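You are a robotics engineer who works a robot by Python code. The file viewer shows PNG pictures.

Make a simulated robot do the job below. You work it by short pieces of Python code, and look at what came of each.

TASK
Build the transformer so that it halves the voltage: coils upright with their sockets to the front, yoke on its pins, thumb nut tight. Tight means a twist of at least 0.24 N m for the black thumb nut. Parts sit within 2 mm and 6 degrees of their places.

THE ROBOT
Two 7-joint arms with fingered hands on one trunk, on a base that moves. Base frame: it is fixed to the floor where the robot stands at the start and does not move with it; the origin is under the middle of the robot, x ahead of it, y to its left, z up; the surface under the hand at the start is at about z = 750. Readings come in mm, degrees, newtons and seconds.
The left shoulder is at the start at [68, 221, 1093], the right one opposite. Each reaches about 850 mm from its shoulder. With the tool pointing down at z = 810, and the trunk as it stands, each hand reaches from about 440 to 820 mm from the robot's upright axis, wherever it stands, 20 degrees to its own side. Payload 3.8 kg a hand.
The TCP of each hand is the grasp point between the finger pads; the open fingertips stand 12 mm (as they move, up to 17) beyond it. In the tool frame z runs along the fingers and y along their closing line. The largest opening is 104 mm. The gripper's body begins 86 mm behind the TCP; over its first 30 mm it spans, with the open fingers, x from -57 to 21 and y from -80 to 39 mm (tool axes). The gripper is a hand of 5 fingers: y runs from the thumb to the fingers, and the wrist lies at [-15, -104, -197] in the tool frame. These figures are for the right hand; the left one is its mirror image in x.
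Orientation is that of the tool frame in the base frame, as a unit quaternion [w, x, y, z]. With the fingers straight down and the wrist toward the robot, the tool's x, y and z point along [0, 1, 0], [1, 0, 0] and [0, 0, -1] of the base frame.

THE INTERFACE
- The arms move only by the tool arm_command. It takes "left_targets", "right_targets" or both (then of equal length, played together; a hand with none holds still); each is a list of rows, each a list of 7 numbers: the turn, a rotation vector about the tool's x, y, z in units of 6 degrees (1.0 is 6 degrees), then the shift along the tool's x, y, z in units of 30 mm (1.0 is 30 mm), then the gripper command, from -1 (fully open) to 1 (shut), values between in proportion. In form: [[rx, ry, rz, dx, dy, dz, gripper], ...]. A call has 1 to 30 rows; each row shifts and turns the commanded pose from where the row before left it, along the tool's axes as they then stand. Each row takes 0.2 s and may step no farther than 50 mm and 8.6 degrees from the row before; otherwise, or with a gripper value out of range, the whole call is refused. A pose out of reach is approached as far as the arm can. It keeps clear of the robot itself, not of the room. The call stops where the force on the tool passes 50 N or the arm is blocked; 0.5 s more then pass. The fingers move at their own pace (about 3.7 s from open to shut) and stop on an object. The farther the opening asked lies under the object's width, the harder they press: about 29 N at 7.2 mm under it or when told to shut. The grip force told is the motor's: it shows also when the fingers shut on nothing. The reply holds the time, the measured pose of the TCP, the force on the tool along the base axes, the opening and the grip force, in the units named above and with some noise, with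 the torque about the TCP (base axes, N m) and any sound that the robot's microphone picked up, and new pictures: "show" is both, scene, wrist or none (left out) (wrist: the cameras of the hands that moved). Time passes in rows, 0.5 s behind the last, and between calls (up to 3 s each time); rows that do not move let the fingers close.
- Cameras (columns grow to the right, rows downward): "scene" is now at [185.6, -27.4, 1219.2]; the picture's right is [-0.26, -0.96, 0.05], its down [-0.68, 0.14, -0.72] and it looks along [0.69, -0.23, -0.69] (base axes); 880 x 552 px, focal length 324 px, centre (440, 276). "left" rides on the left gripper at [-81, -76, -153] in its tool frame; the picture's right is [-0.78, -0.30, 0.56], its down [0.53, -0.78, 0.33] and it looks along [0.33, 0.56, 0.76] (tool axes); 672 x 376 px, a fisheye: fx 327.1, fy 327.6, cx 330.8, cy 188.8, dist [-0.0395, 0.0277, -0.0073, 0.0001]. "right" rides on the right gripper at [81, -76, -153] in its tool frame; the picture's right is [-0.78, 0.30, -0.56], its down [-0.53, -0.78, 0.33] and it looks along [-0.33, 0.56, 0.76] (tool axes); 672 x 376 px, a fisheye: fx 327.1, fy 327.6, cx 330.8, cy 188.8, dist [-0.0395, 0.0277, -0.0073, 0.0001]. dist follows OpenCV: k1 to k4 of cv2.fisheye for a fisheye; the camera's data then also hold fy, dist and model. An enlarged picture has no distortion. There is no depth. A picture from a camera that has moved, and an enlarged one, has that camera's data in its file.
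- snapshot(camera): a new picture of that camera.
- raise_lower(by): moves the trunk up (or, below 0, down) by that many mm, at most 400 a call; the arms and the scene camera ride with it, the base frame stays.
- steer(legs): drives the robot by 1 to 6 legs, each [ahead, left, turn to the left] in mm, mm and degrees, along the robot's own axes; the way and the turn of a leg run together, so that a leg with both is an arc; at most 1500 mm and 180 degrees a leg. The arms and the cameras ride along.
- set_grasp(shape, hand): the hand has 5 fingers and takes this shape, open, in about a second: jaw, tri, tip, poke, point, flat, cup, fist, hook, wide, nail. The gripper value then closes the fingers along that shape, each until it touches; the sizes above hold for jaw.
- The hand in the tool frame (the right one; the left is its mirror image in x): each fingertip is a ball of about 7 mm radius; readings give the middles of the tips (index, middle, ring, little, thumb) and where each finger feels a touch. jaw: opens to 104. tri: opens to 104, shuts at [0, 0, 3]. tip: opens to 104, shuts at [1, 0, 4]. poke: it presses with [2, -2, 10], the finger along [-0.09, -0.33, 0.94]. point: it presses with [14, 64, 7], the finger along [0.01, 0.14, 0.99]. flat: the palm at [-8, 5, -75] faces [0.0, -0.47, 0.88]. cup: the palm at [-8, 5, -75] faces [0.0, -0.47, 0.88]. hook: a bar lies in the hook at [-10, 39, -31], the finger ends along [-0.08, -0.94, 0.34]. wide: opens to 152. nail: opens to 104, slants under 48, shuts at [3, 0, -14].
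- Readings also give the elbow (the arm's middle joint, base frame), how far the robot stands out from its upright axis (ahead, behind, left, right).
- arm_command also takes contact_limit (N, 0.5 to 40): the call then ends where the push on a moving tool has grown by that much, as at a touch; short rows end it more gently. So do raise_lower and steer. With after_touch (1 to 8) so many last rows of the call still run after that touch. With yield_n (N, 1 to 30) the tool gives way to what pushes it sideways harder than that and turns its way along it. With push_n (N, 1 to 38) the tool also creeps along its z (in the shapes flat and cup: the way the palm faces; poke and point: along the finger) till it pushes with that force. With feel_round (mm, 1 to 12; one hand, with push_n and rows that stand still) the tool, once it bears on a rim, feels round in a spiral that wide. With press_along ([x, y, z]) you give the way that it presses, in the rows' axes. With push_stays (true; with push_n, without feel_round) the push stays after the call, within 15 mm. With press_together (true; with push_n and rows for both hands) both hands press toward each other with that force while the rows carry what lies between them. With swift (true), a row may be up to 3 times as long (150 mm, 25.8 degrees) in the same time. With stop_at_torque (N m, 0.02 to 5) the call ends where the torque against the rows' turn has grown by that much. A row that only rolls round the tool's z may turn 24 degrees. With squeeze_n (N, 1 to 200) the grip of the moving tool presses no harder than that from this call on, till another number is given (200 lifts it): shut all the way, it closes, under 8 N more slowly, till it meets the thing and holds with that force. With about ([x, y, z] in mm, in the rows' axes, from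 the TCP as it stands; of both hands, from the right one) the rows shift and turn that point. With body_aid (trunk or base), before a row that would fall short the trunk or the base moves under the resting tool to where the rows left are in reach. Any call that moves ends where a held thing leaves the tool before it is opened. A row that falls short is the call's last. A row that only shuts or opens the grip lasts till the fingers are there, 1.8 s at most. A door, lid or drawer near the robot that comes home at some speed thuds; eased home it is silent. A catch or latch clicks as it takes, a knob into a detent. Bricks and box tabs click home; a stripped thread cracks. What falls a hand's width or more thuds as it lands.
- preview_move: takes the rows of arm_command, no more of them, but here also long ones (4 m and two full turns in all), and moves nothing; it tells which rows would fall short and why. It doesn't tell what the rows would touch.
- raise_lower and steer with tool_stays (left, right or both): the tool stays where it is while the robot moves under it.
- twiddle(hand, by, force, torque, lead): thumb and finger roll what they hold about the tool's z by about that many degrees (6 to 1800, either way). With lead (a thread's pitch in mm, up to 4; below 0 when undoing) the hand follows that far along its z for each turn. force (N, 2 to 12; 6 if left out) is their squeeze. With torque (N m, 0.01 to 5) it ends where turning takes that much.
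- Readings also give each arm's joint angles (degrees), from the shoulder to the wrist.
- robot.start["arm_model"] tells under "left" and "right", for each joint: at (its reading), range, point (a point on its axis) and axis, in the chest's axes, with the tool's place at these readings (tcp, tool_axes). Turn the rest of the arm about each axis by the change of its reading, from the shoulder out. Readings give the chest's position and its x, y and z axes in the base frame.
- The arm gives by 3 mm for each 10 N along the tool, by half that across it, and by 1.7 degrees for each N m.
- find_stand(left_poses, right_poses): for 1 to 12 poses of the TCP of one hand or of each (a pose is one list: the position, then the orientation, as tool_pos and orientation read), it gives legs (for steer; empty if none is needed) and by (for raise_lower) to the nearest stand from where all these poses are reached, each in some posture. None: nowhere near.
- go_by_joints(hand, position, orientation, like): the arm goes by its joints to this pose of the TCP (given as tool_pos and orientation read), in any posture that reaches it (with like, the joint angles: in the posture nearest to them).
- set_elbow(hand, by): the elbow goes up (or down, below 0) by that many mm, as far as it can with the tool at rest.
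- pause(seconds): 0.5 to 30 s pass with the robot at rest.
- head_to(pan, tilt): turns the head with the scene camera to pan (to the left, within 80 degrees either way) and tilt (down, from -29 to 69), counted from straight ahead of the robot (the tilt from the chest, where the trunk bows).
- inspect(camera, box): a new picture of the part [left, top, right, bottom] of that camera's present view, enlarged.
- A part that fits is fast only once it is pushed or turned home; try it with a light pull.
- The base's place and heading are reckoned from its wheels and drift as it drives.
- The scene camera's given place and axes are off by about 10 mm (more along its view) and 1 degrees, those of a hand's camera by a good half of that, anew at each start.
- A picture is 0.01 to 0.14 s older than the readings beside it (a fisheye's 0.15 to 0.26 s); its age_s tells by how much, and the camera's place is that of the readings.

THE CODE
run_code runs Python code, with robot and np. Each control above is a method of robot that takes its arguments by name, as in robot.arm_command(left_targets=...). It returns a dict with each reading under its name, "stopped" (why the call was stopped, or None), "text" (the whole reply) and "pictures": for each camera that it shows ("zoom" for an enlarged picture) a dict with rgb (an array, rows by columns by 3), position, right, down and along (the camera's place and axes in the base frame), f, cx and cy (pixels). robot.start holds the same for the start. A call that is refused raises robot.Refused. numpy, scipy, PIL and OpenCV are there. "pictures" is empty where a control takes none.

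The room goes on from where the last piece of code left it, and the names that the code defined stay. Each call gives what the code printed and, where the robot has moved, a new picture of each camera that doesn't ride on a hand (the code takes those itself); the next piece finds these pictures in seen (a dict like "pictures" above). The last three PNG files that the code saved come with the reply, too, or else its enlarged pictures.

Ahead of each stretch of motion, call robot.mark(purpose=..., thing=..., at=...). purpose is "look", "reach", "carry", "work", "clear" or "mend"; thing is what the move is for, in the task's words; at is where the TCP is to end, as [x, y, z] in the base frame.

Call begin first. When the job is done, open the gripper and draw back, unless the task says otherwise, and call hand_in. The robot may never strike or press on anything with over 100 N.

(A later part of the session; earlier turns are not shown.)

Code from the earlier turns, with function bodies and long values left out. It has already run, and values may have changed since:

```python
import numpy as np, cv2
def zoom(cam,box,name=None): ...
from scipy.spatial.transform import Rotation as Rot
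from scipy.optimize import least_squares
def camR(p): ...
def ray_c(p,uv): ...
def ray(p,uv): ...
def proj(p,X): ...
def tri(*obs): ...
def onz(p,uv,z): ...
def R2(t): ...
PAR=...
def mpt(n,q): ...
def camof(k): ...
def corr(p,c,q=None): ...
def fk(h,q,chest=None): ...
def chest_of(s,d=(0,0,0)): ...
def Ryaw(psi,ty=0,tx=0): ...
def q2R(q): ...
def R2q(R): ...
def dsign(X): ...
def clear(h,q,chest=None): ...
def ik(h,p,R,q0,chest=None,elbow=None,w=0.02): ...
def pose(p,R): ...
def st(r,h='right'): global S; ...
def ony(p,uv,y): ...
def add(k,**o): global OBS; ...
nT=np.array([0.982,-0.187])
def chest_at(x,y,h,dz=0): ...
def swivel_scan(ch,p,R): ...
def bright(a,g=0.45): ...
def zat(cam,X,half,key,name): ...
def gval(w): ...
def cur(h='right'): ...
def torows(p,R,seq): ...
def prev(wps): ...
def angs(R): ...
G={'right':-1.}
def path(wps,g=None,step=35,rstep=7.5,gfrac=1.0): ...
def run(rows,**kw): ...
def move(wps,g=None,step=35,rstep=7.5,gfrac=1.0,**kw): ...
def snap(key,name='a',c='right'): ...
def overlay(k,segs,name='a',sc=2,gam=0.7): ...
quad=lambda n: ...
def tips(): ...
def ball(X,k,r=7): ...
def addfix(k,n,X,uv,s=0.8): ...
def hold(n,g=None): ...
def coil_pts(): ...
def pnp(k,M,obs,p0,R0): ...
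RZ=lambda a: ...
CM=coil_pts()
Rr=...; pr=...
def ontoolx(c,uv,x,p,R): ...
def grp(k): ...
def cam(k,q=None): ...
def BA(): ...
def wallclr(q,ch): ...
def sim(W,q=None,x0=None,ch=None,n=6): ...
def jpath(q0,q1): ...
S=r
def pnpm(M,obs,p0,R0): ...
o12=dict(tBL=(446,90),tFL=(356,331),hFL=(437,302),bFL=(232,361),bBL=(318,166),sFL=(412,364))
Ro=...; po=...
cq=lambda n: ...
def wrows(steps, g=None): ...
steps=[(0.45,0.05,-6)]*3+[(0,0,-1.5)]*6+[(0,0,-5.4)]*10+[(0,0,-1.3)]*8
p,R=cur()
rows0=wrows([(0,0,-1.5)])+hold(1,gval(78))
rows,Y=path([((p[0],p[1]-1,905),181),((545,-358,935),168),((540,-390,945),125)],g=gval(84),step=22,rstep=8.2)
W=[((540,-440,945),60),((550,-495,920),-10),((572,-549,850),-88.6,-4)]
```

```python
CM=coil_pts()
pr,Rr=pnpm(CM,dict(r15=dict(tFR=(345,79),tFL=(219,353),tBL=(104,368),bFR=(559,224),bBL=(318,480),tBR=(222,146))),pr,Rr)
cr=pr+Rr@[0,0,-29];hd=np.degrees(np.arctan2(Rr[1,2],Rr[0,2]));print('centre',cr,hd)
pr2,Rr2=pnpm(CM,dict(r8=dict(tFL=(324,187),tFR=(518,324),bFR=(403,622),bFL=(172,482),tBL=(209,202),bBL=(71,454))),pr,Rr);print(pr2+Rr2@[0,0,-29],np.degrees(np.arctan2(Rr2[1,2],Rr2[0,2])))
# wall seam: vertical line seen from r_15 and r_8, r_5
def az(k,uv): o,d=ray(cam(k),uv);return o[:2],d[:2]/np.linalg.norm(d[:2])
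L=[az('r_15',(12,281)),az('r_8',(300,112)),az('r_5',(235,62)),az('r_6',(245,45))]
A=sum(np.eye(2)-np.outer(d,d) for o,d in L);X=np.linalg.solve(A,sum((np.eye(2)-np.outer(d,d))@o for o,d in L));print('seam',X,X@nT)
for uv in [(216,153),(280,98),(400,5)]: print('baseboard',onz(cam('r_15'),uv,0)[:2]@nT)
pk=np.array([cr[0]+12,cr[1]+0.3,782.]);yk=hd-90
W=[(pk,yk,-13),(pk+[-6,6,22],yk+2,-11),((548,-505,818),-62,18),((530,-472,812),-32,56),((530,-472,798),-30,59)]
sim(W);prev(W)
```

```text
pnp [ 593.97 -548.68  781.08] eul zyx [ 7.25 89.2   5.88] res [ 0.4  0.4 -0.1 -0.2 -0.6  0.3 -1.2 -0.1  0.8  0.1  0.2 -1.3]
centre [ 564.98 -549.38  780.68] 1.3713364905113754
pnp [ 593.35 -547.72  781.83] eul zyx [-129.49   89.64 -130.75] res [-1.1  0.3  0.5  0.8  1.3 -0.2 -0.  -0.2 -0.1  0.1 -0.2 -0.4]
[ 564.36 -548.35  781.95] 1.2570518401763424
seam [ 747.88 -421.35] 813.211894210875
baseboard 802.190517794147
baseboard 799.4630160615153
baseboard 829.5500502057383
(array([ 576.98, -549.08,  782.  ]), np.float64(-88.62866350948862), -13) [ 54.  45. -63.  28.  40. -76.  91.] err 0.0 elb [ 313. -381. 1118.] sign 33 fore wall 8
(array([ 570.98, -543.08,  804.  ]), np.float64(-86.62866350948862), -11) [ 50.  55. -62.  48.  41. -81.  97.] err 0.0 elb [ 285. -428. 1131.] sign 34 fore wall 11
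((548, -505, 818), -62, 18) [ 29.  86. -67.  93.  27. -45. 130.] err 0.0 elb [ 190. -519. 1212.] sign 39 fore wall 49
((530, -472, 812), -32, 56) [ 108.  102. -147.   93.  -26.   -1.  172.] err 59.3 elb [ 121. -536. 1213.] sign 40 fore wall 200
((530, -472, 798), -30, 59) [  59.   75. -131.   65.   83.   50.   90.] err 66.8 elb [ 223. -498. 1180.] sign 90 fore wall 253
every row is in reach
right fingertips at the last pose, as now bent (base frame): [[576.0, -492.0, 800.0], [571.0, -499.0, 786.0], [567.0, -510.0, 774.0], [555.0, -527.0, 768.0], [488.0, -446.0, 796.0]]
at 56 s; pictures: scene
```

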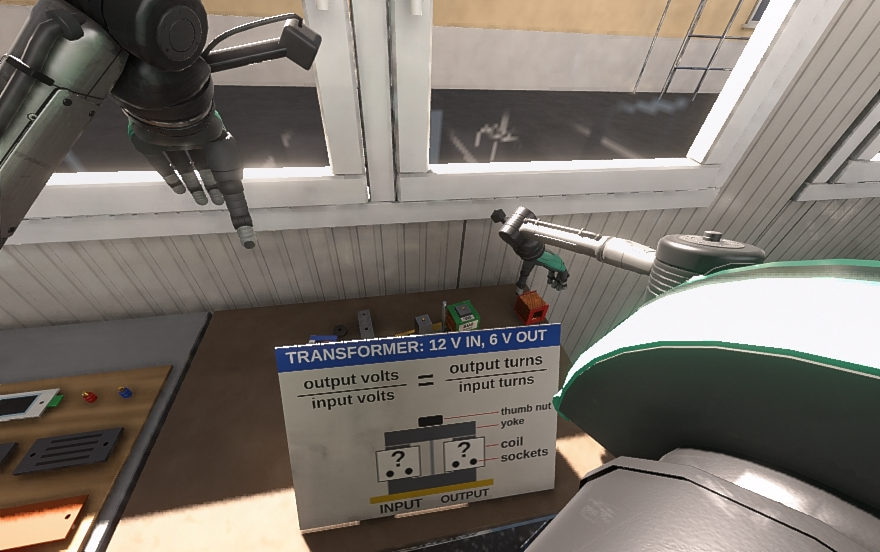

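```python
pk=np.array([576.5,-548.8,782.]);yk=-88.6
def simY(Y,q=None,every=2):
    q=np.array(S['right_joint angles']) if q is None else q;ch=chest_of(S)
    for i,y in enumerate(Y):
        qn,e=ik('right',y[:3],Ryaw(*y[3:]),q,ch);dq=np.abs(qn-q).max();q=qn;c=clear('right',q,ch)
        if i%every==0 or i==len(Y)-1 or e>1: print(y.round(),q.round(),'dq',round(dq),'e',round(e,1),'elb',fk('right',q,ch)[2][3].round(),min(c.values()),min(c,key=c.get),wallclr(q,ch))
    return q
W=[(pk,yk,-12),(pk+[-6,6,22],yk+2,-10),((548,-505,815),-50,-4),((520,-480,815),-12,8),((500,-472,814),-8,34),((492,-470,810),-10,59),((492,-470,798),-10,59),((480,-510,830),-5,52),((480,-495,865),35,20),((490,-478,850),80,0)]
rows,Y=path(W,step=15,rstep=6);simY(Y);prev(W)
```

```text
[ 572. -548.  845.  -89.   -4.   -0.] [ 47.  65. -60.  63.  43. -83. 105.] dq 2 e 0.0 elb [ 261. -464. 1154.] 75 fore 36
[ 574. -548.  819.  -89.   -7.   -0.] [ 49.  59. -61.  53.  42. -82. 101.] dq 6 e 0.0 elb [ 277. -442. 1138.] 56 fore 25
[ 576. -549.  789.  -89.  -11.   -0.] [ 52.  50. -63.  37.  40. -78.  95.] dq 9 e 0.0 elb [ 300. -404. 1122.] 35 fore 14
[ 571. -543.  803.  -87.  -10.    0.] [ 49.  56. -62.  49.  41. -81.  98.] dq 11 e 0.0 elb [ 283. -431. 1131.] 45 fore 26
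[ 562. -528.  811.  -76.   -8.    0.] [ 44.  66. -63.  68.  41. -76. 100.] dq 7 e 0.0 elb [ 252. -468. 1149.] 53 fore 67
[ 556. -517.  814.  -64.   -6.    0.] [ 40.  72. -64.  78.  40. -69.  98.] dq 5 e 0.0 elb [ 232. -488. 1166.] 52 fore 104
[ 549. -507.  815.  -52.   -4.    0.] [ 38.  78. -66.  86.  38. -60.  95.] dq 5 e 0.0 elb [ 215. -503. 1184.] 49 fore 142
[ 542. -498.  815.  -40.   -2.    0.] [ 35.  83. -68.  91.  36. -49.  92.] dq 6 e 0.0 elb [ 200. -514. 1203.] 46 fore 180
[ 535. -491.  815.  -29.    0.    0.] [ 33.  87. -69.  93.  34. -37.  88.] dq 6 e 0.0 elb [ 188. -521. 1219.] 49 fore 214
[ 527. -485.  815.  -17.    4.    0.] [ 31.  91. -71.  93.  36. -22.  80.] dq 7 e 0.0 elb [ 179. -525. 1232.] 60 fore 245
[ 515. -477.  815.  -10.   13.    0.] [ 24.  93. -69.  90.  61.  -5.  57.] dq 19 e 0.1 elb [ 174. -527. 1242.] 68 cam 264
[ 505. -474.  814.   -9.   24.    0.] [-17.  94. -34.  84.  32.  14.  95.] dq 8 e 0.0 elb [ 183. -524. 1244.] 67 cam 270
[ 499. -472.  814.   -8.   36.    0.] [-17.  88. -34.  75.  24.  29. 105.] dq 7 e 0.0 elb [ 173. -525. 1215.] 86 cam 274
[ 495. -471.  813.   -9.   48.    0.] [-12.  80. -35.  64.  19.  42. 112.] dq 7 e 0.0 elb [ 163. -520. 1176.] 113 cam 279
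[ 492. -470.  808.  -10.   59.    0.] [ -5.  70. -37.  51.  14.  54. 119.] dq 7 e 0.0 elb [ 162. -505. 1131.] 142 cam 285
[ 487. -486.  809.   -9.   57.    0.] [ -3.  70. -38.  48.  12.  57. 119.] dq 2 e 0.0 elb [ 165. -504. 1132.] 151 fore 283
[ 480. -509.  827.   -6.   53.    0.] [ -4.  75. -39.  48.  11.  59. 119.] dq 3 e 0.0 elb [ 167. -512. 1153.] 161 cam 277
[ 480. -508.  844.    2.   45.    0.] [ -4.  81. -40.  54.   5.  56. 117.] dq 4 e 0.0 elb [ 173. -520. 1185.] 149 cam 256
[ 480. -505.  853.   11.   37.    0.] [ -2.  85. -40.  58.  -3.  55. 116.] dq 4 e 0.0 elb [ 178. -522. 1203.] 137 cam 236
[ 480. -501.  860.   21.   30.    0.] [  0.  87. -39.  61. -12.  55. 113.] dq 4 e 0.0 elb [ 180. -523. 1215.] 125 cam 220
[ 480. -497.  864.   30.   23.    0.] [  2.  88. -38.  64. -20.  55. 109.] dq 4 e 0.0 elb [ 182. -523. 1222.] 115 cam 209
[ 480. -493.  865.   41.   17.    0.] [  4.  88. -37.  66. -27.  56. 104.] dq 4 e 0.0 elb [ 183. -523. 1222.] 107 cam 199
[ 482. -489.  864.   51.   11.    0.] [  6.  87. -36.  67. -34.  58.  97.] dq 3 e 0.0 elb [ 184. -522. 1217.] 105 cam 191
[ 485. -485.  861.   62.    6.    0.] [  9.  85. -35.  66. -40.  62.  90.] dq 4 e 0.0 elb [ 187. -520. 1208.] 108 cam 183
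[ 488. -481.  855.   73.    2.    0.] [ 12.  81. -34.  65. -46.  66.  81.] dq 4 e 0.0 elb [ 191. -515. 1194.] 117 cam 173
[ 490. -478.  850.   80.   -0.    0.] [ 15.  79. -34.  63. -50.  70.  76.] dq 2 e 0.0 elb [ 195. -511. 1183.] 125 cam 167
every row is in reach
right fingertips at the last pose, as now bent (base frame): [[493.0, -430.0, 845.0], [510.0, -434.0, 845.0], [526.0, -435.0, 849.0], [541.0, -439.0, 864.0], [482.0, -528.0, 846.0]]
at 56 s; pictures: scene
```

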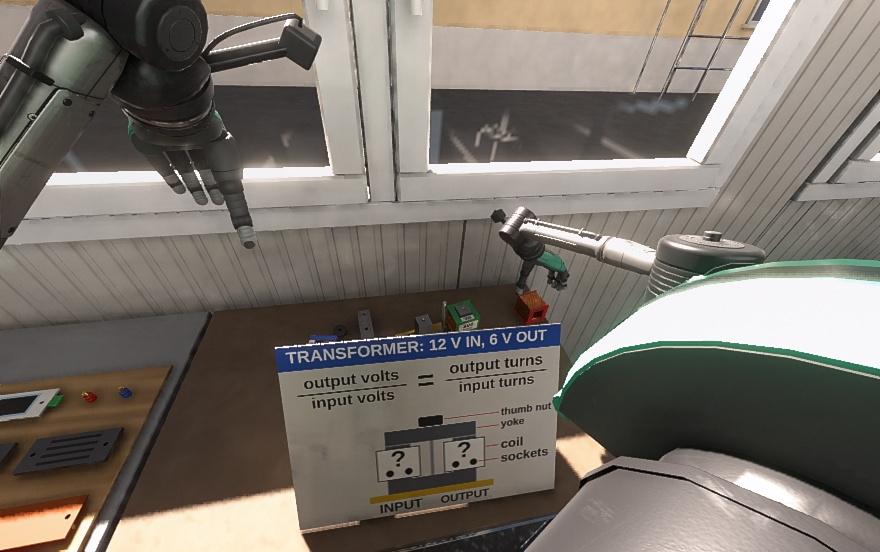

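```python
robot.mark(purpose='mend',thing='600-turn coil lying on its face',at=[576,-549,782])
rows,Y=path([((578,-548.8,815),yk,-10),(pk,yk,-13)],g=gval(78),step=13,rstep=3)
r=run(rows)
zat('right',(565,-549,790),110,'r16','b');print(pk,S['right_fingertips'])
cq=lambda n:[pr+Rr@CM[n+c] for c in ['FL','FR','BR','BL']]
overlay('r16',[cq('t'),cq('b')],'a')
```

```text
t 58.1 stop None | pos [575.6, -550.2, 781.0] yaw -88.4 z [-0.22 -0.01 -0.97] F [0.5, 0.2, 0.4] M [0.0, 0.0, 0.06] w 78.3 0.0
  q [53.5, 44.7, -62.1, 28.4, 38.5, -76.5, 91.0] elbow [312.8, -383.2, 1115.8] chest [-5.0, -41.9, 1251.2] [0.968, 0.246, -0.0491] base [12.7, -38.2, 14.5]
  clr {'up': 51, 'fore': 32, 'wr': 222, 'hand': 247, 'cam': 337, 'fing': 341, 'th': 299}
  * right joints allow a turn about the tool's z of [0.0, -110.0]
  * stops so far 2
[ 576.5 -548.8  782. ] [[5.9, 45.8, 3.9], [-10.8, 47.2, 4.0], [-27.5, 47.4, 0.2], [-42.9, 46.6, -14.2], [-0.3, -47.8, 3.0]]
at 58 s; pictures: scene, b.png, a.png
```

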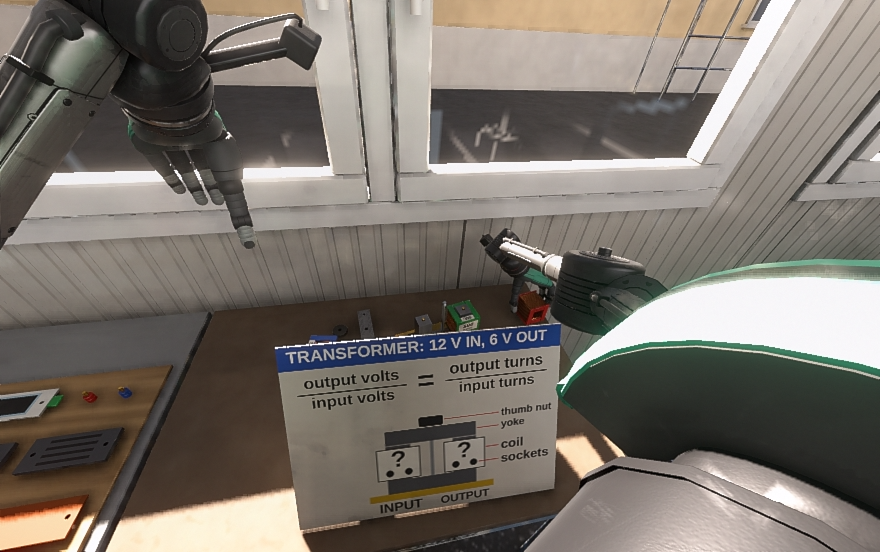

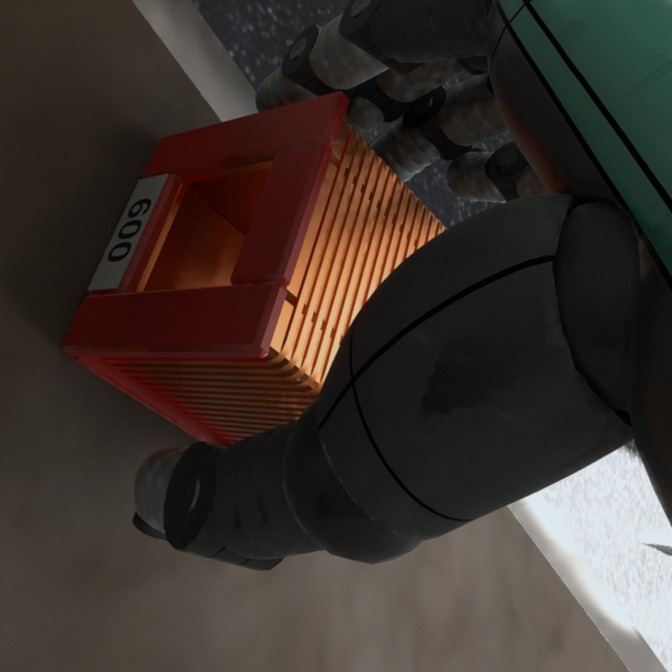

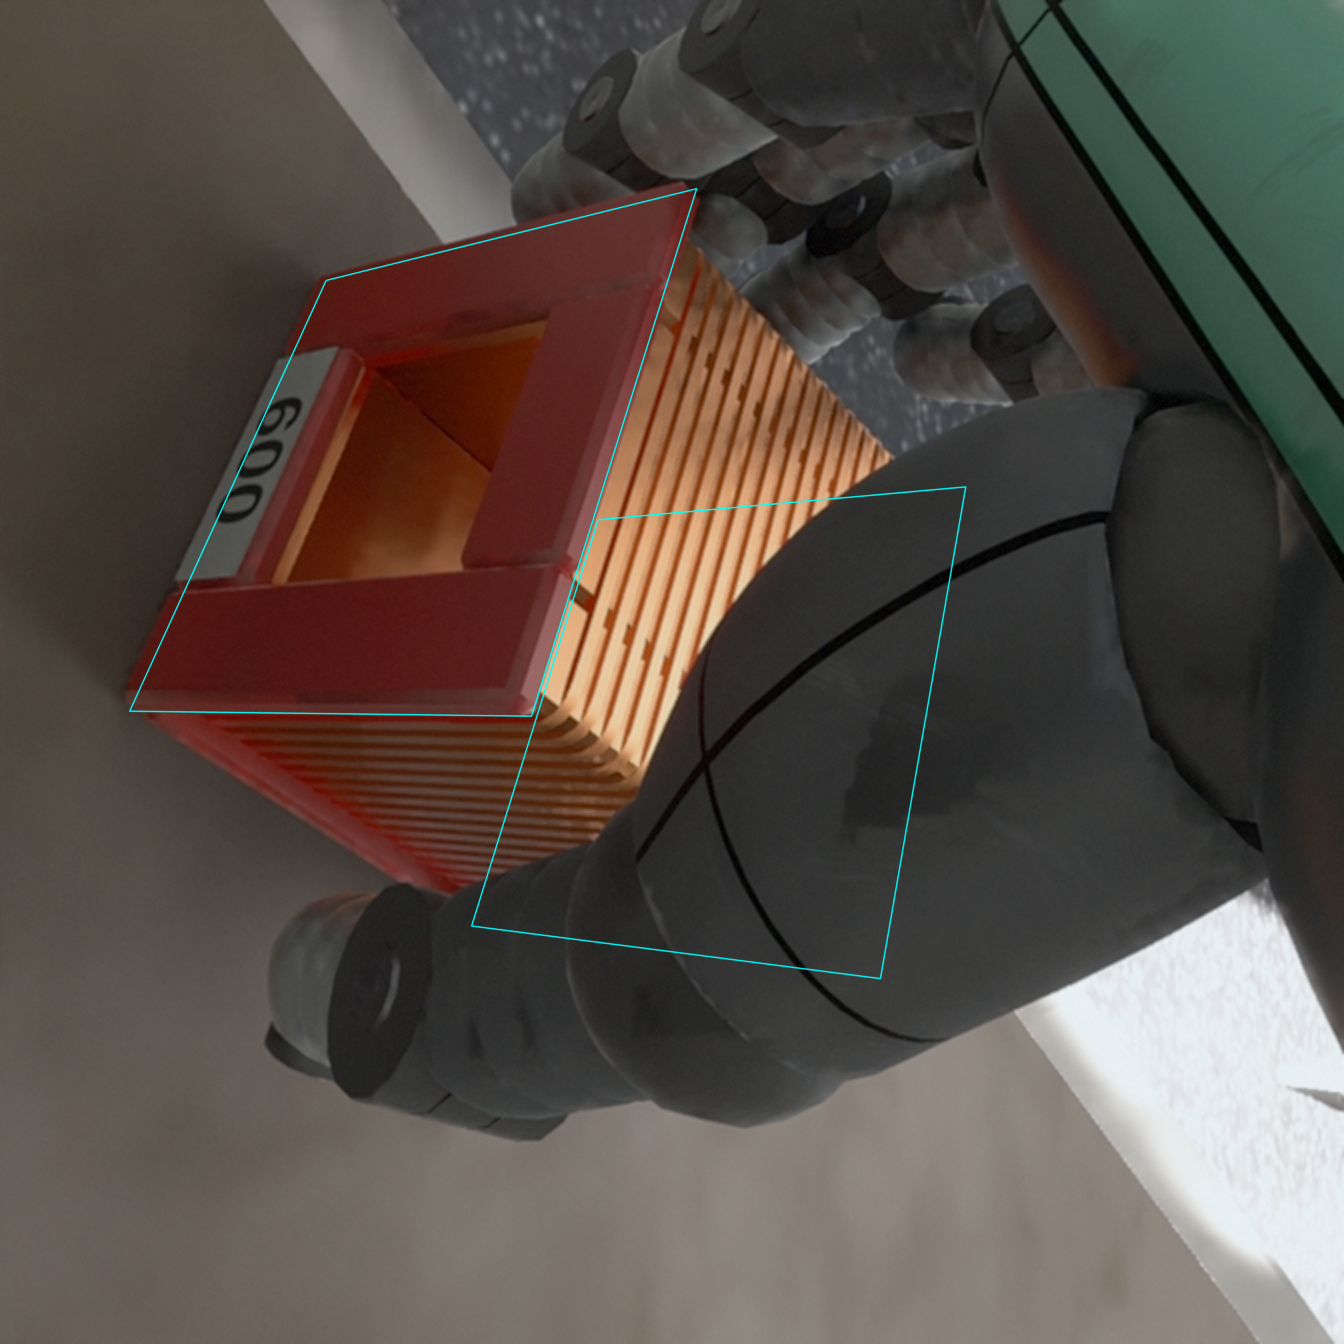

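```python
r=run(hold(3,gval(36)),squeeze_n=20);print(S['right_fingertips'])
zat('right',(565,-549,790),110,'r17','b');overlay('r17',[cq('t'),cq('b')],'b',sc=1)
```

```text
t 59.7 stop None | pos [575.7, -550.5, 780.9] yaw -88.4 z [-0.23 -0.01 -0.97] F [-0.6, 0.1, 0.2] M [0.07, -0.02, 0.04] w 44.7 19.9
  q [53.4, 44.8, -62.0, 28.6, 38.6, -76.5, 91.1] elbow [313.5, -384.0, 1117.9] chest [-4.9, -42.0, 1251.2] [0.968, 0.246, -0.0492] base [12.7, -38.2, 14.5]
  clr {'up': 51, 'fore': 32, 'wr': 222, 'hand': 247, 'cam': 337, 'fing': 341, 'th': 300}
  * left_mean force [0.05, -0.17, 0.06]
  * right_mean force [0.05, -0.3, 0.06]
  * right_touch [[5.8, 24.9, 3.4], [-11.5, 24.2, 3.1], [-27.2, 22.7, -0.3], None, [0.1, -29.6, 3.2]]
  * right joints allow a turn about the tool's z of [0.0, -110.0]
  * stops so far 2
[[6.2, 28.9, 4.2], [-11.1, 28.8, 4.2], [-28.4, 28.4, 0.1], [-42.1, 31.1, -12.2], [0.5, -33.6, 3.0]]
at 60 s; pictures: scene, b.png
```

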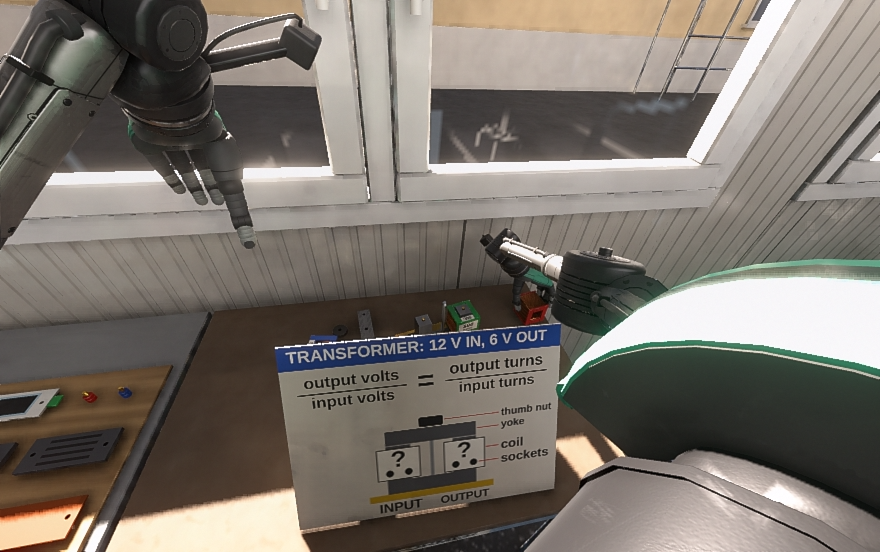

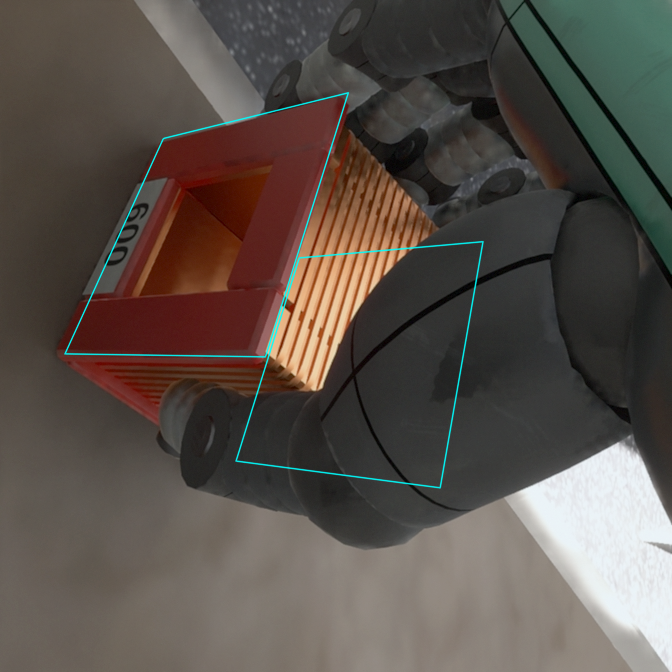

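```python
robot.mark(purpose='mend',thing='600-turn coil, to stand it upright',at=[492,-470,796])
p,R=cur()
rows,Y=path([(p+[-1,1,6],-88.4,-13),(p+[-6,10,13],-88.4,-13)],step=5)
r=run(rows+hold(2))
zat('right',(559,-539,803),110,'r18','b');print(S['right_fingertips'])
```

```text
t 62.2 stop None | pos [573.2, -540.1, 793.2] yaw -88.4 z [-0.22 -0.01 -0.97] F [0.1, 0.2, -3.9] M [0.0, -0.08, 0.02] w 42.8 20.0
  q [51.9, 50.4, -63.5, 40.6, 40.7, -81.4, 95.5] elbow [296.4, -408.8, 1125.3] chest [-4.5, -43.6, 1251.2] [0.968, 0.246, -0.0498] base [12.7, -38.2, 14.5]
  clr {'up': 63, 'fore': 38, 'wr': 214, 'hand': 235, 'cam': 327, 'fing': 327, 'th': 286}
  * left_mean force [-0.03, 0.05, 0.0]
  * right_mean force [0.07, 0.16, -4.2]
  * right_touch [[5.9, 24.8, 4.1], [-11.2, 23.8, 3.5], [-26.3, 22.8, -0.1], [-43.4, 24.5, -12.2], [0.3, -28.6, 3.0]]
  * right joints allow a turn about the tool's z of [10.0, -110.0]
  * stops so far 2
[[6.2, 28.9, 4.2], [-11.1, 28.8, 4.2], [-27.3, 28.3, 0.2], [-42.0, 29.2, -11.6], [0.5, -33.6, 3.0]]
at 62 s; pictures: scene, b.png
```

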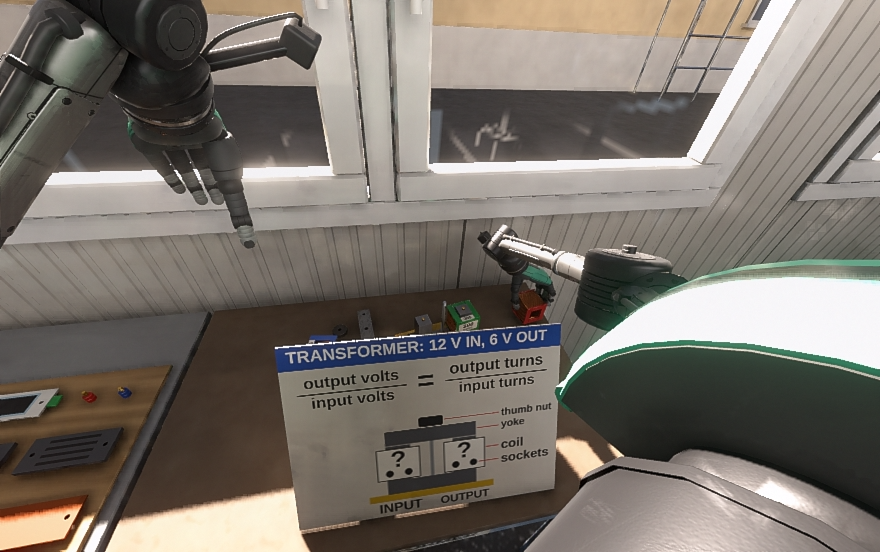

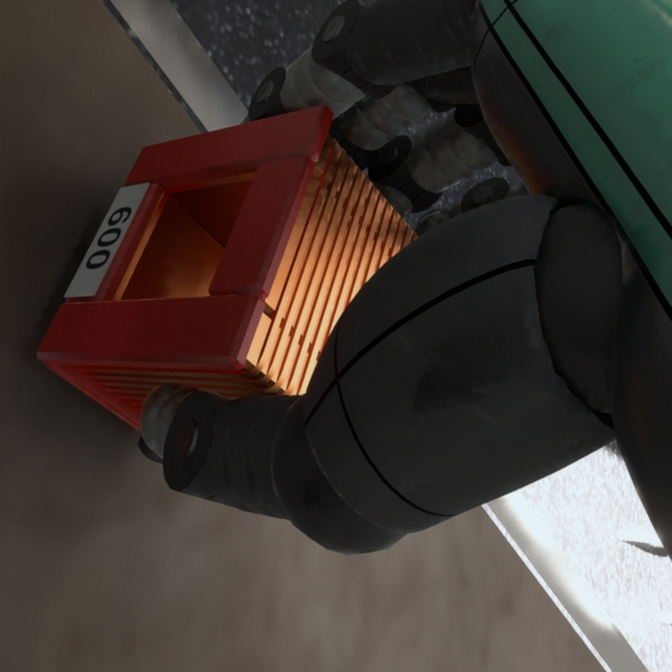

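```python
p,R=cur()
po,Ro=pnpm(CM,dict(r18=dict(tFR=(329,104),tFL=(238,368),tBL=(35,357),tBR=(140,148),hFL=(208,296),hFR=(256,171))),pr+[-3,10,12],Rr)
pt,Rt=R.T@(po-p),R.T@Ro;print(pt,Rt)
for ty in (55,58,60,62,65):
    Rs=Ryaw(-10,ty);c=np.array([Rs@(pt+Rt@CM[k]) for k in ['bBL','bBR','bFL','bFR']]);up=Rs@Rt[:,2]
    print(ty,'resid',np.degrees(np.arccos(up[2])).round(1),'corners z',c[:,2],'little',(Rs@[-42,29,-11.6])[2]-7.5,'littlePIP',(Rs@[-48,40,-50])[2]-10,'edge',(Rs@[-58,0,-80])[2])
W=[((548,-505,812),-52,-5),((520,-481,815),-15,8),((500,-472,815),-9,34),((492,-470,812),-10,60)]
rows,Y=path(W,step=12,rstep=5);print(len(rows));simY(Y);print(robot.preview_move(right_targets=rows[:30])['text'])
```

```text
pnp [ 589.74 -535.96  790.76] eul zyx [-2.62 87.36 -2.24] res [-0.2  0.6  0.  -0.3 -0.   0.3  0.1 -0.3 -0.1  0.4  0.5 -0.9]
[16.78 -3.67 -1.36] [[ 0.27  0.03  0.96]
 [ 0.   -1.    0.03]
 [ 0.96 -0.01 -0.27]]
55 resid 19.5 corners z [-48.78 -50.62 -29.73 -31.57] little -35.250899198465525 littlePIP -20.6404763083193 edge -1.624703660677838
58 resid 16.5 corners z [-47.84 -49.72 -31.65 -33.53] little -36.97095657346471 littlePIP -24.21034540384821 edge -6.793248438416326
60 resid 14.5 corners z [-47.14 -49.04 -32.88 -34.78] little -38.07306695894643 littlePIP -26.569219381653046 edge -10.22947341949742
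62 resid 12.6 corners z [-46.38 -48.3  -34.07 -35.99] little -39.137928771758595 littlePIP -28.907906317933943 edge -13.653235362946482
65 resid 9.6 corners z [-45.14 -47.09 -35.77 -37.72] little -40.66255521934719 littlePIP -32.37186069072423 edge -18.756390708869752
28
[ 572. -538.  795.  -86.  -13.   -0.] [ 51.  52. -64.  44.  41. -81.  96.] dq 3 e 0.0 elb [ 294. -417. 1125.] 38 fore 21
[ 566. -529.  801.  -78.  -11.   -0.] [ 47.  60. -64.  60.  41. -79.  97.] dq 8 e 0.0 elb [ 269. -450. 1136.] 45 fore 50
[ 559. -519.  806.  -68.   -9.   -0.] [ 43.  67. -65.  72.  40. -74.  97.] dq 6 e 0.0 elb [ 248. -475. 1152.] 49 fore 84
[ 553. -510.  810.  -59.   -7.   -0.] [ 40.  73. -66.  81.  38. -67.  96.] dq 4 e 0.0 elb [ 229. -493. 1170.] 48 fore 119
[ 546. -503.  812.  -49.   -4.    0.] [ 38.  79. -67.  88.  37. -58.  95.] dq 5 e 0.0 elb [ 212. -507. 1188.] 46 fore 153
[ 540. -497.  813.  -39.   -2.    0.] [ 35.  84. -69.  92.  35. -48.  93.] dq 5 e 0.0 elb [ 199. -516. 1204.] 45 fore 185
[ 534. -491.  814.  -30.    0.    0.] [ 34.  87. -70.  94.  34. -38.  90.] dq 6 e 0.0 elb [ 189. -522. 1219.] 47 fore 214
[ 527. -486.  815.  -21.    4.    0.] [ 32.  90. -72.  94.  34. -25.  85.] dq 6 e 0.0 elb [ 180. -526. 1231.] 57 fore 240
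[ 517. -479.  815.  -14.   10.    0.] [ 30.  93. -73.  92.  39. -11.  79.] dq 8 e 0.0 elb [ 174. -529. 1241.] 74 fore 262
[ 509. -475.  815.  -11.   20.    0.] [ -1.  94. -48.  88.  34.   6.  91.] dq 24 e 0.1 elb [ 180. -527. 1248.] 64 cam 270
[ 502. -473.  815.   -9.   30.    0.] [ -3.  92. -48.  81.  31.  20.  97.] dq 7 e 0.0 elb [ 178. -527. 1236.] 72 cam 274
[ 498. -471.  815.   -9.   39.    0.] [ -4.  88. -48.  74.  29.  32. 103.] dq 6 e 0.0 elb [ 175. -526. 1213.] 91 cam 277
[ 494. -470.  814.   -9.   49.    0.] [ -2.  81. -49.  64.  26.  43. 109.] dq 6 e 0.0 elb [ 172. -521. 1182.] 115 cam 281
[ 492. -470.  812.  -10.   58.    0.] [  1.  75. -49.  54.  24.  54. 114.] dq 5 e 0.0 elb [ 172. -511. 1149.] 138 cam 284
[ 492. -470.  812.  -10.   60.    0.] [  2.  73. -49.  52.  23.  56. 116.] dq 2 e 0.0 elb [ 172. -508. 1141.] 143 cam 285
every row is in reach
right fingertips at the last pose, as now bent (base frame): [[520.0, -468.0, 816.0], [518.0, -476.0, 802.0], [515.0, -488.0, 789.0], [514.0, -505.0, 783.0], [458.0, -461.0, 811.0]]
at 62 s; pictures: scene
```

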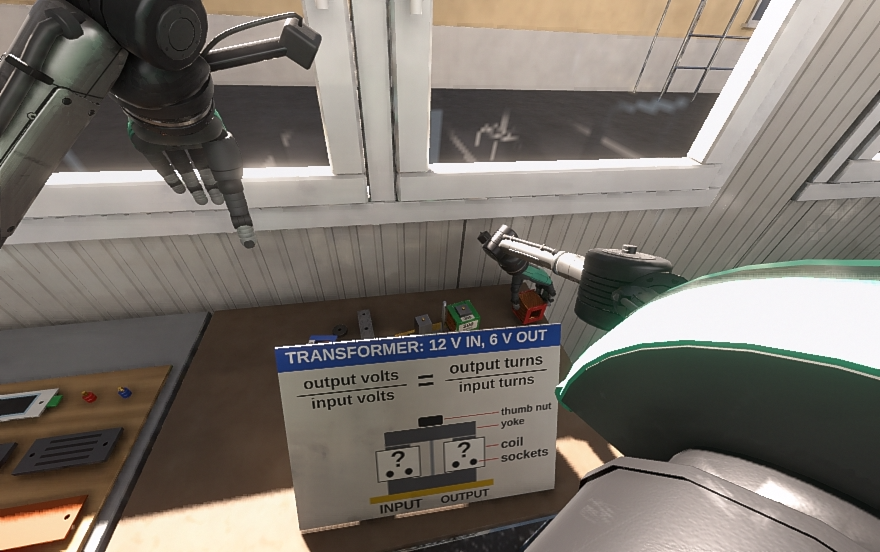

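```python
W=[((548,-505,812),-52,-5),((520,-481,815),-15,8),((500,-472,815),-9,34),((492,-470,810),-10,63)]
rows,Y=path(W,step=12,rstep=5);print(len(rows))
r=run(rows);print(S['right_fingertips'])
snap('r_19','a');zat('right',(490,-470,800),110,'r19','b')
```

```text
29
t 68.7 stop None | pos [489.1, -470.2, 811.0] yaw -10.0 z [ 0.16  0.88 -0.45] F [-0.3, -0.3, -4.3] M [0.01, -0.01, 0.01] w 42.2 20.0
  q [-8.6, 64.8, -24.3, 48.3, 3.8, 58.1, 124.4] elbow [150.4, -499.1, 1110.4] chest [-4.6, -43.6, 1251.0] [0.968, 0.246, -0.0498] base [12.7, -38.2, 14.5]
  clr {'up': 184, 'fore': 146, 'wr': 197, 'hand': 202, 'cam': 150, 'fing': 279, 'th': 178}
  * right_touch [[5.6, 24.6, 4.0], [-11.2, 24.2, 3.9], [-26.5, 23.5, 0.1], [-42.6, 26.1, -12.5], [-0.7, -29.4, 3.0]]
  * right joints allow a turn about the tool's z of [40.0, -10.0]
  * stops so far 2
[[6.2, 28.9, 4.2], [-11.1, 28.8, 4.2], [-27.2, 29.1, 0.4], [-42.8, 29.8, -12.0], [-1.4, -33.4, 1.3]]
at 69 s; pictures: scene, a.png, b.png
```

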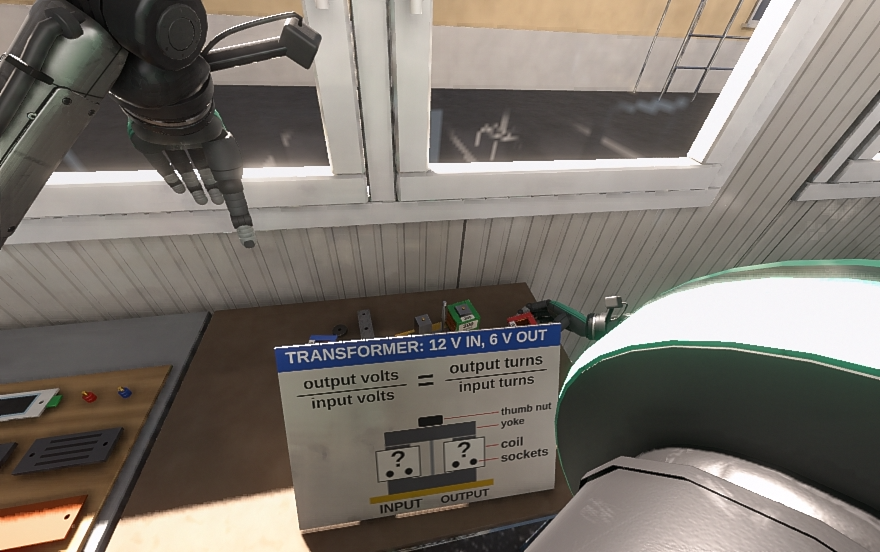

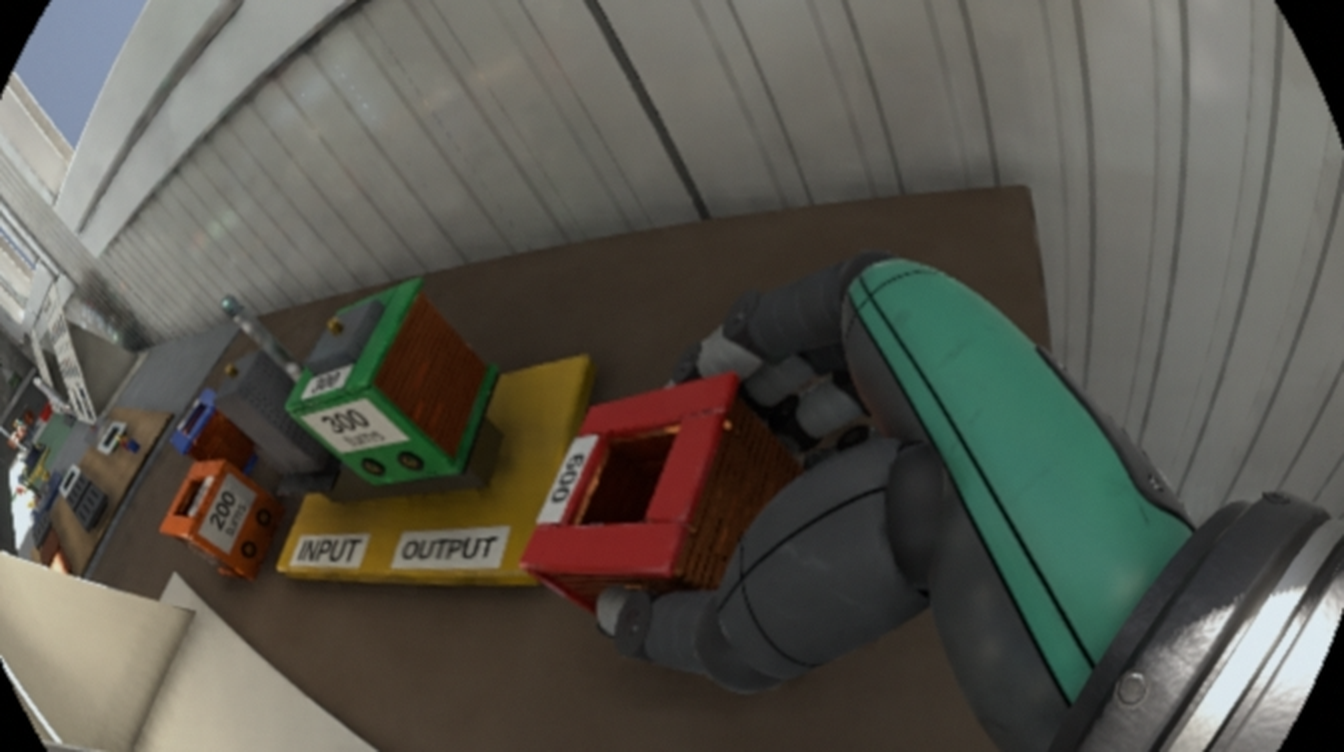

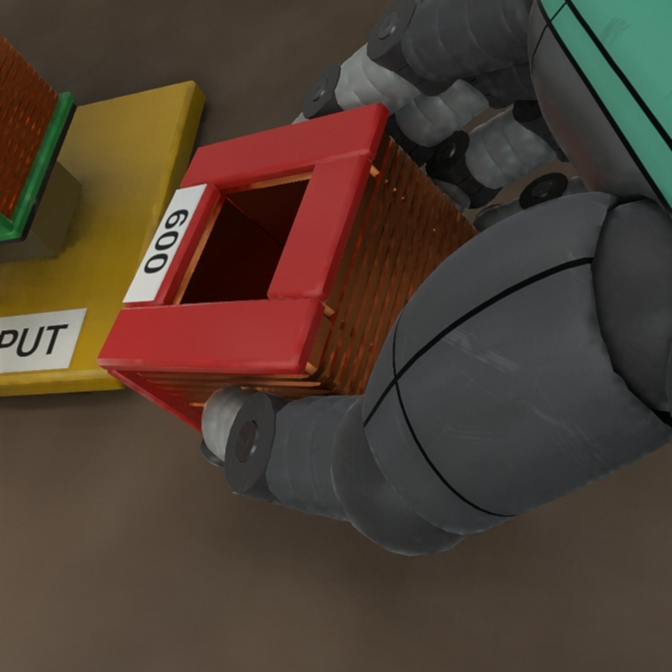

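```python
r=run(wrows([(0,0,-3)]*3+[(0,0,-1.3)]*8),contact_limit=3)
if r['stopped'] and r['right_tool_pos'][2]<802:
    rows=wrows([(0,0,-1.5)])+[[0,0,0,0,0,0,gval(w)] for w in (44,50,56,64,80)]
    r=run(rows)
zat('right',(490,-475,790),110,'r20','b')
```

```text
t 71.0 stop stopped in row 9 (right hand): the force on the tool changed by as much as was asked; the commanded pose now lies on the row's line, as far along as the tool got | pos [489.9, -470.2, 799.1] yaw -10.1 z [ 0.16  0.88 -0.45] F [-0.6, -0.3, -0.2] M [0.02, -0.09, 0.02] w 42.7 20.2
  q [-4.1, 61.8, -26.3, 43.1, 1.1, 60.2, 124.5] elbow [158.8, -489.9, 1096.5] chest [-4.4, -43.5, 1250.5] [0.968, 0.246, -0.0495] base [12.7, -38.2, 14.5]
  clr {'up': 169, 'fore': 137, 'wr': 203, 'hand': 208, 'cam': 155, 'fing': 287, 'th': 185}
  * right_touch [[5.9, 23.9, 3.9], [-11.5, 23.8, 4.5], [-27.1, 22.8, 0.1], [-42.9, 24.3, -12.3], [-0.2, -29.0, 2.8]]
  * right joints allow a turn about the tool's z of [40.0, -10.0]
  * stops so far 2
  * stopped in row 9 (right hand) the force on the tool changed by as much as was asked; the commanded pose now lies on the row's line, as far along as the tool got
t 73.0 stop None | pos [490.8, -470.3, 796.3] yaw -10.2 z [ 0.16  0.87 -0.46] F [-0.1, 0.1, 0.3] M [0.02, 0.02, 0.02] w 80.4 0.0
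  q [-3.5, 61.5, -26.6, 42.6, 0.8, 60.3, 124.6] elbow [159.6, -488.8, 1095.2] chest [-4.4, -43.4, 1250.5] [0.968, 0.246, -0.0495] base [12.7, -38.2, 14.5]
  clr {'up': 167, 'fore': 136, 'wr': 203, 'hand': 209, 'cam': 155, 'fing': 288, 'th': 186}
  * left_mean force [-0.07, 0.16, 0.03]
  * right_mean force [-0.14, -0.23, -0.16]
  * right joints allow a turn about the tool's z of [40.0, -10.0]
  * stops so far 2
at 73 s; pictures: scene, b.png
```

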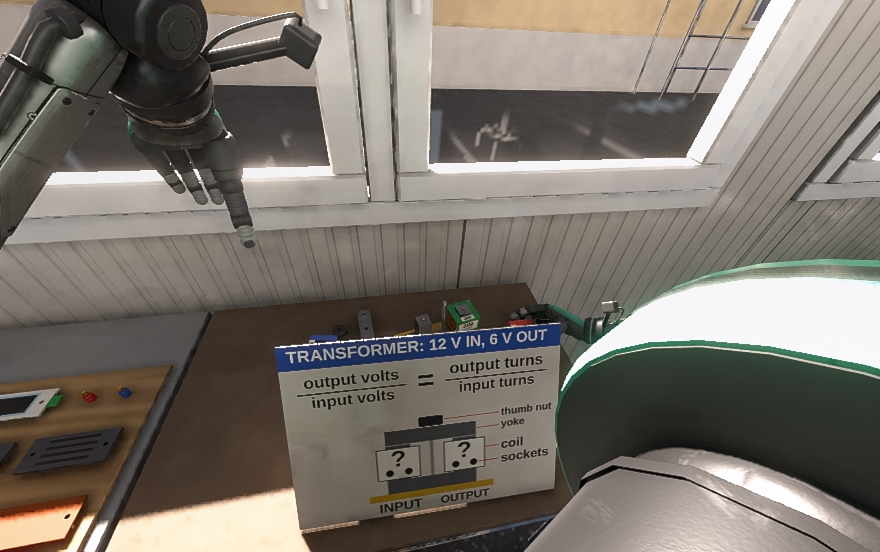

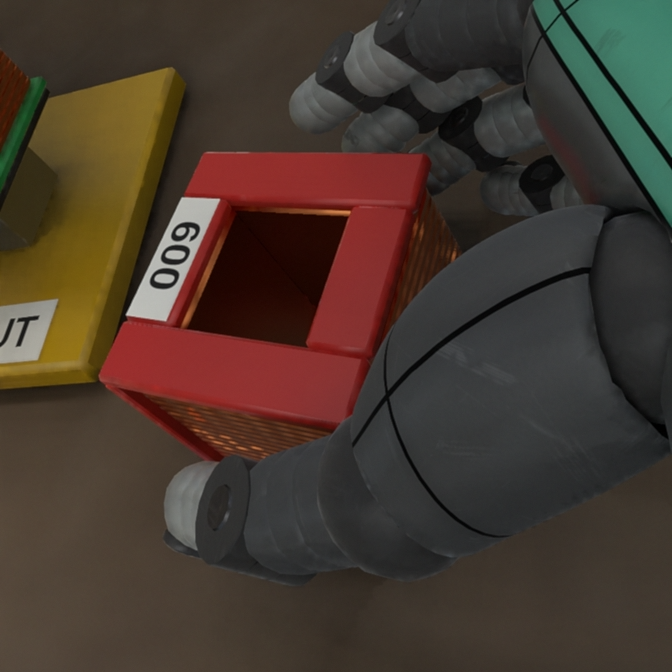

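```python
po,Ro=pnpm(CM,dict(r20=dict(tBL=(99,377),tBR=(204,151),tFR=(429,153),hFL=(308,346),hFR=(354,205),sFL=(366,352))),np.array([488,-475,808.]),RZ(80))
yr=np.degrees(np.arctan2(Ro[1,0],Ro[0,0]));pg=np.r_[po[:2],848]+Ryaw(yr)@[7,2,0];print(pg,yr)
robot.mark(purpose='reach',thing='600-turn coil',at=[float(pg[0]),float(pg[1]),784])
W=[((488,-482,838),-10,52),((485,-482,864),8,32),((pg[0],pg[1]-3,860),50,8),(pg,yr,0)]
rows,Y=path(W,g=gval(84),step=20,rstep=8);simY(Y,every=3)
for y in Y[::2]: print(round(y[3]),[round((y[:3]+Ryaw(*y[3:])@t)[2]-7) for t in ([-28,48,0],[-43,47,-14],[0,-49,3])])
r=run(rows)
snap('r_21','a');zat('right',(po[0],po[1],795),80,'r21','b')
```

```text
pnp [ 487.31 -470.21  809.27] eul zyx [78.27 -0.72 -0.13] res [ 0.  -0.   0.1  0.1  0.  -0.  -0.5 -0.4 -0.3 -0.   1.1  0.4]
[ 480.86 -466.83  848.  ] 78.26597692816303
[ 490. -473.  804.  -10.   61.    0.] [ -7.  64. -25.  47.   3.  57. 124.] dq 5 e 0.0 elb [ 154. -497. 1108.] 144 fore 287
[ 487. -482.  851.   -6.   45.    0.] [-32.  94. -26.  72.  36.  44. 104.] dq 17 e 0.0 elb [ 185. -525. 1238.] 114 cam 278
[ 485. -482.  864.   12.   29.    0.] [-34. 104. -26.  75.  27.  43.  97.] dq 4 e 0.0 elb [ 213. -512. 1278.] 98 cam 243
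[ 482. -475.  862.   32.   16.    0.] [-37. 108. -21.  77.  17.  42.  86.] dq 4 e 0.0 elb [ 227. -503. 1292.] 79 cam 222
[ 481. -469.  859.   54.    7.    0.] [-41. 109. -15.  76.   8.  46.  72.] dq 5 e 0.0 elb [ 236. -498. 1291.] 78 cam 205
[ 481. -467.  850.   75.    1.    0.] [-54. 110.  -3.  71.   2.  54.  56.] dq 5 e 0.0 elb [ 251. -491. 1278.] 104 cam 185
[ 481. -467.  848.   78.   -0.    0.] [-56. 110.  -1.  69.   1.  55.  54.] dq 2 e 0.0 elb [ 254. -489. 1275.] 109 cam 181
-10 [772, 766, 795]
-10 [809, 806, 829]
-1 [834, 836, 850]
12 [843, 848, 854]
25 [846, 854, 853]
39 [848, 859, 852]
54 [849, 861, 849]
69 [845, 858, 843]
78 [841, 855, 838]
t 76.7 stop None | pos [480.6, -465.7, 847.3] yaw 78.3 z [ 0.    0.01 -1.  ] F [0.2, -0.4, -0.3] M [-0.02, -0.01, -0.01] w 82.9 0.0
  q [-56.9, 110.9, -1.3, 69.2, 3.9, 55.7, 52.3] elbow [254.7, -481.6, 1278.8] chest [-6.0, -43.5, 1252.1] [0.9681, 0.246, -0.0486] base [12.7, -38.2, 14.5]
  clr {'up': 232, 'fore': 148, 'wr': 148, 'hand': 144, 'cam': 109, 'fing': 195, 'th': 178}
  * right joints allow a turn about the tool's z of [240.0, -10.0]
  * stops so far 2
at 77 s; pictures: scene, a.png, b.png
```

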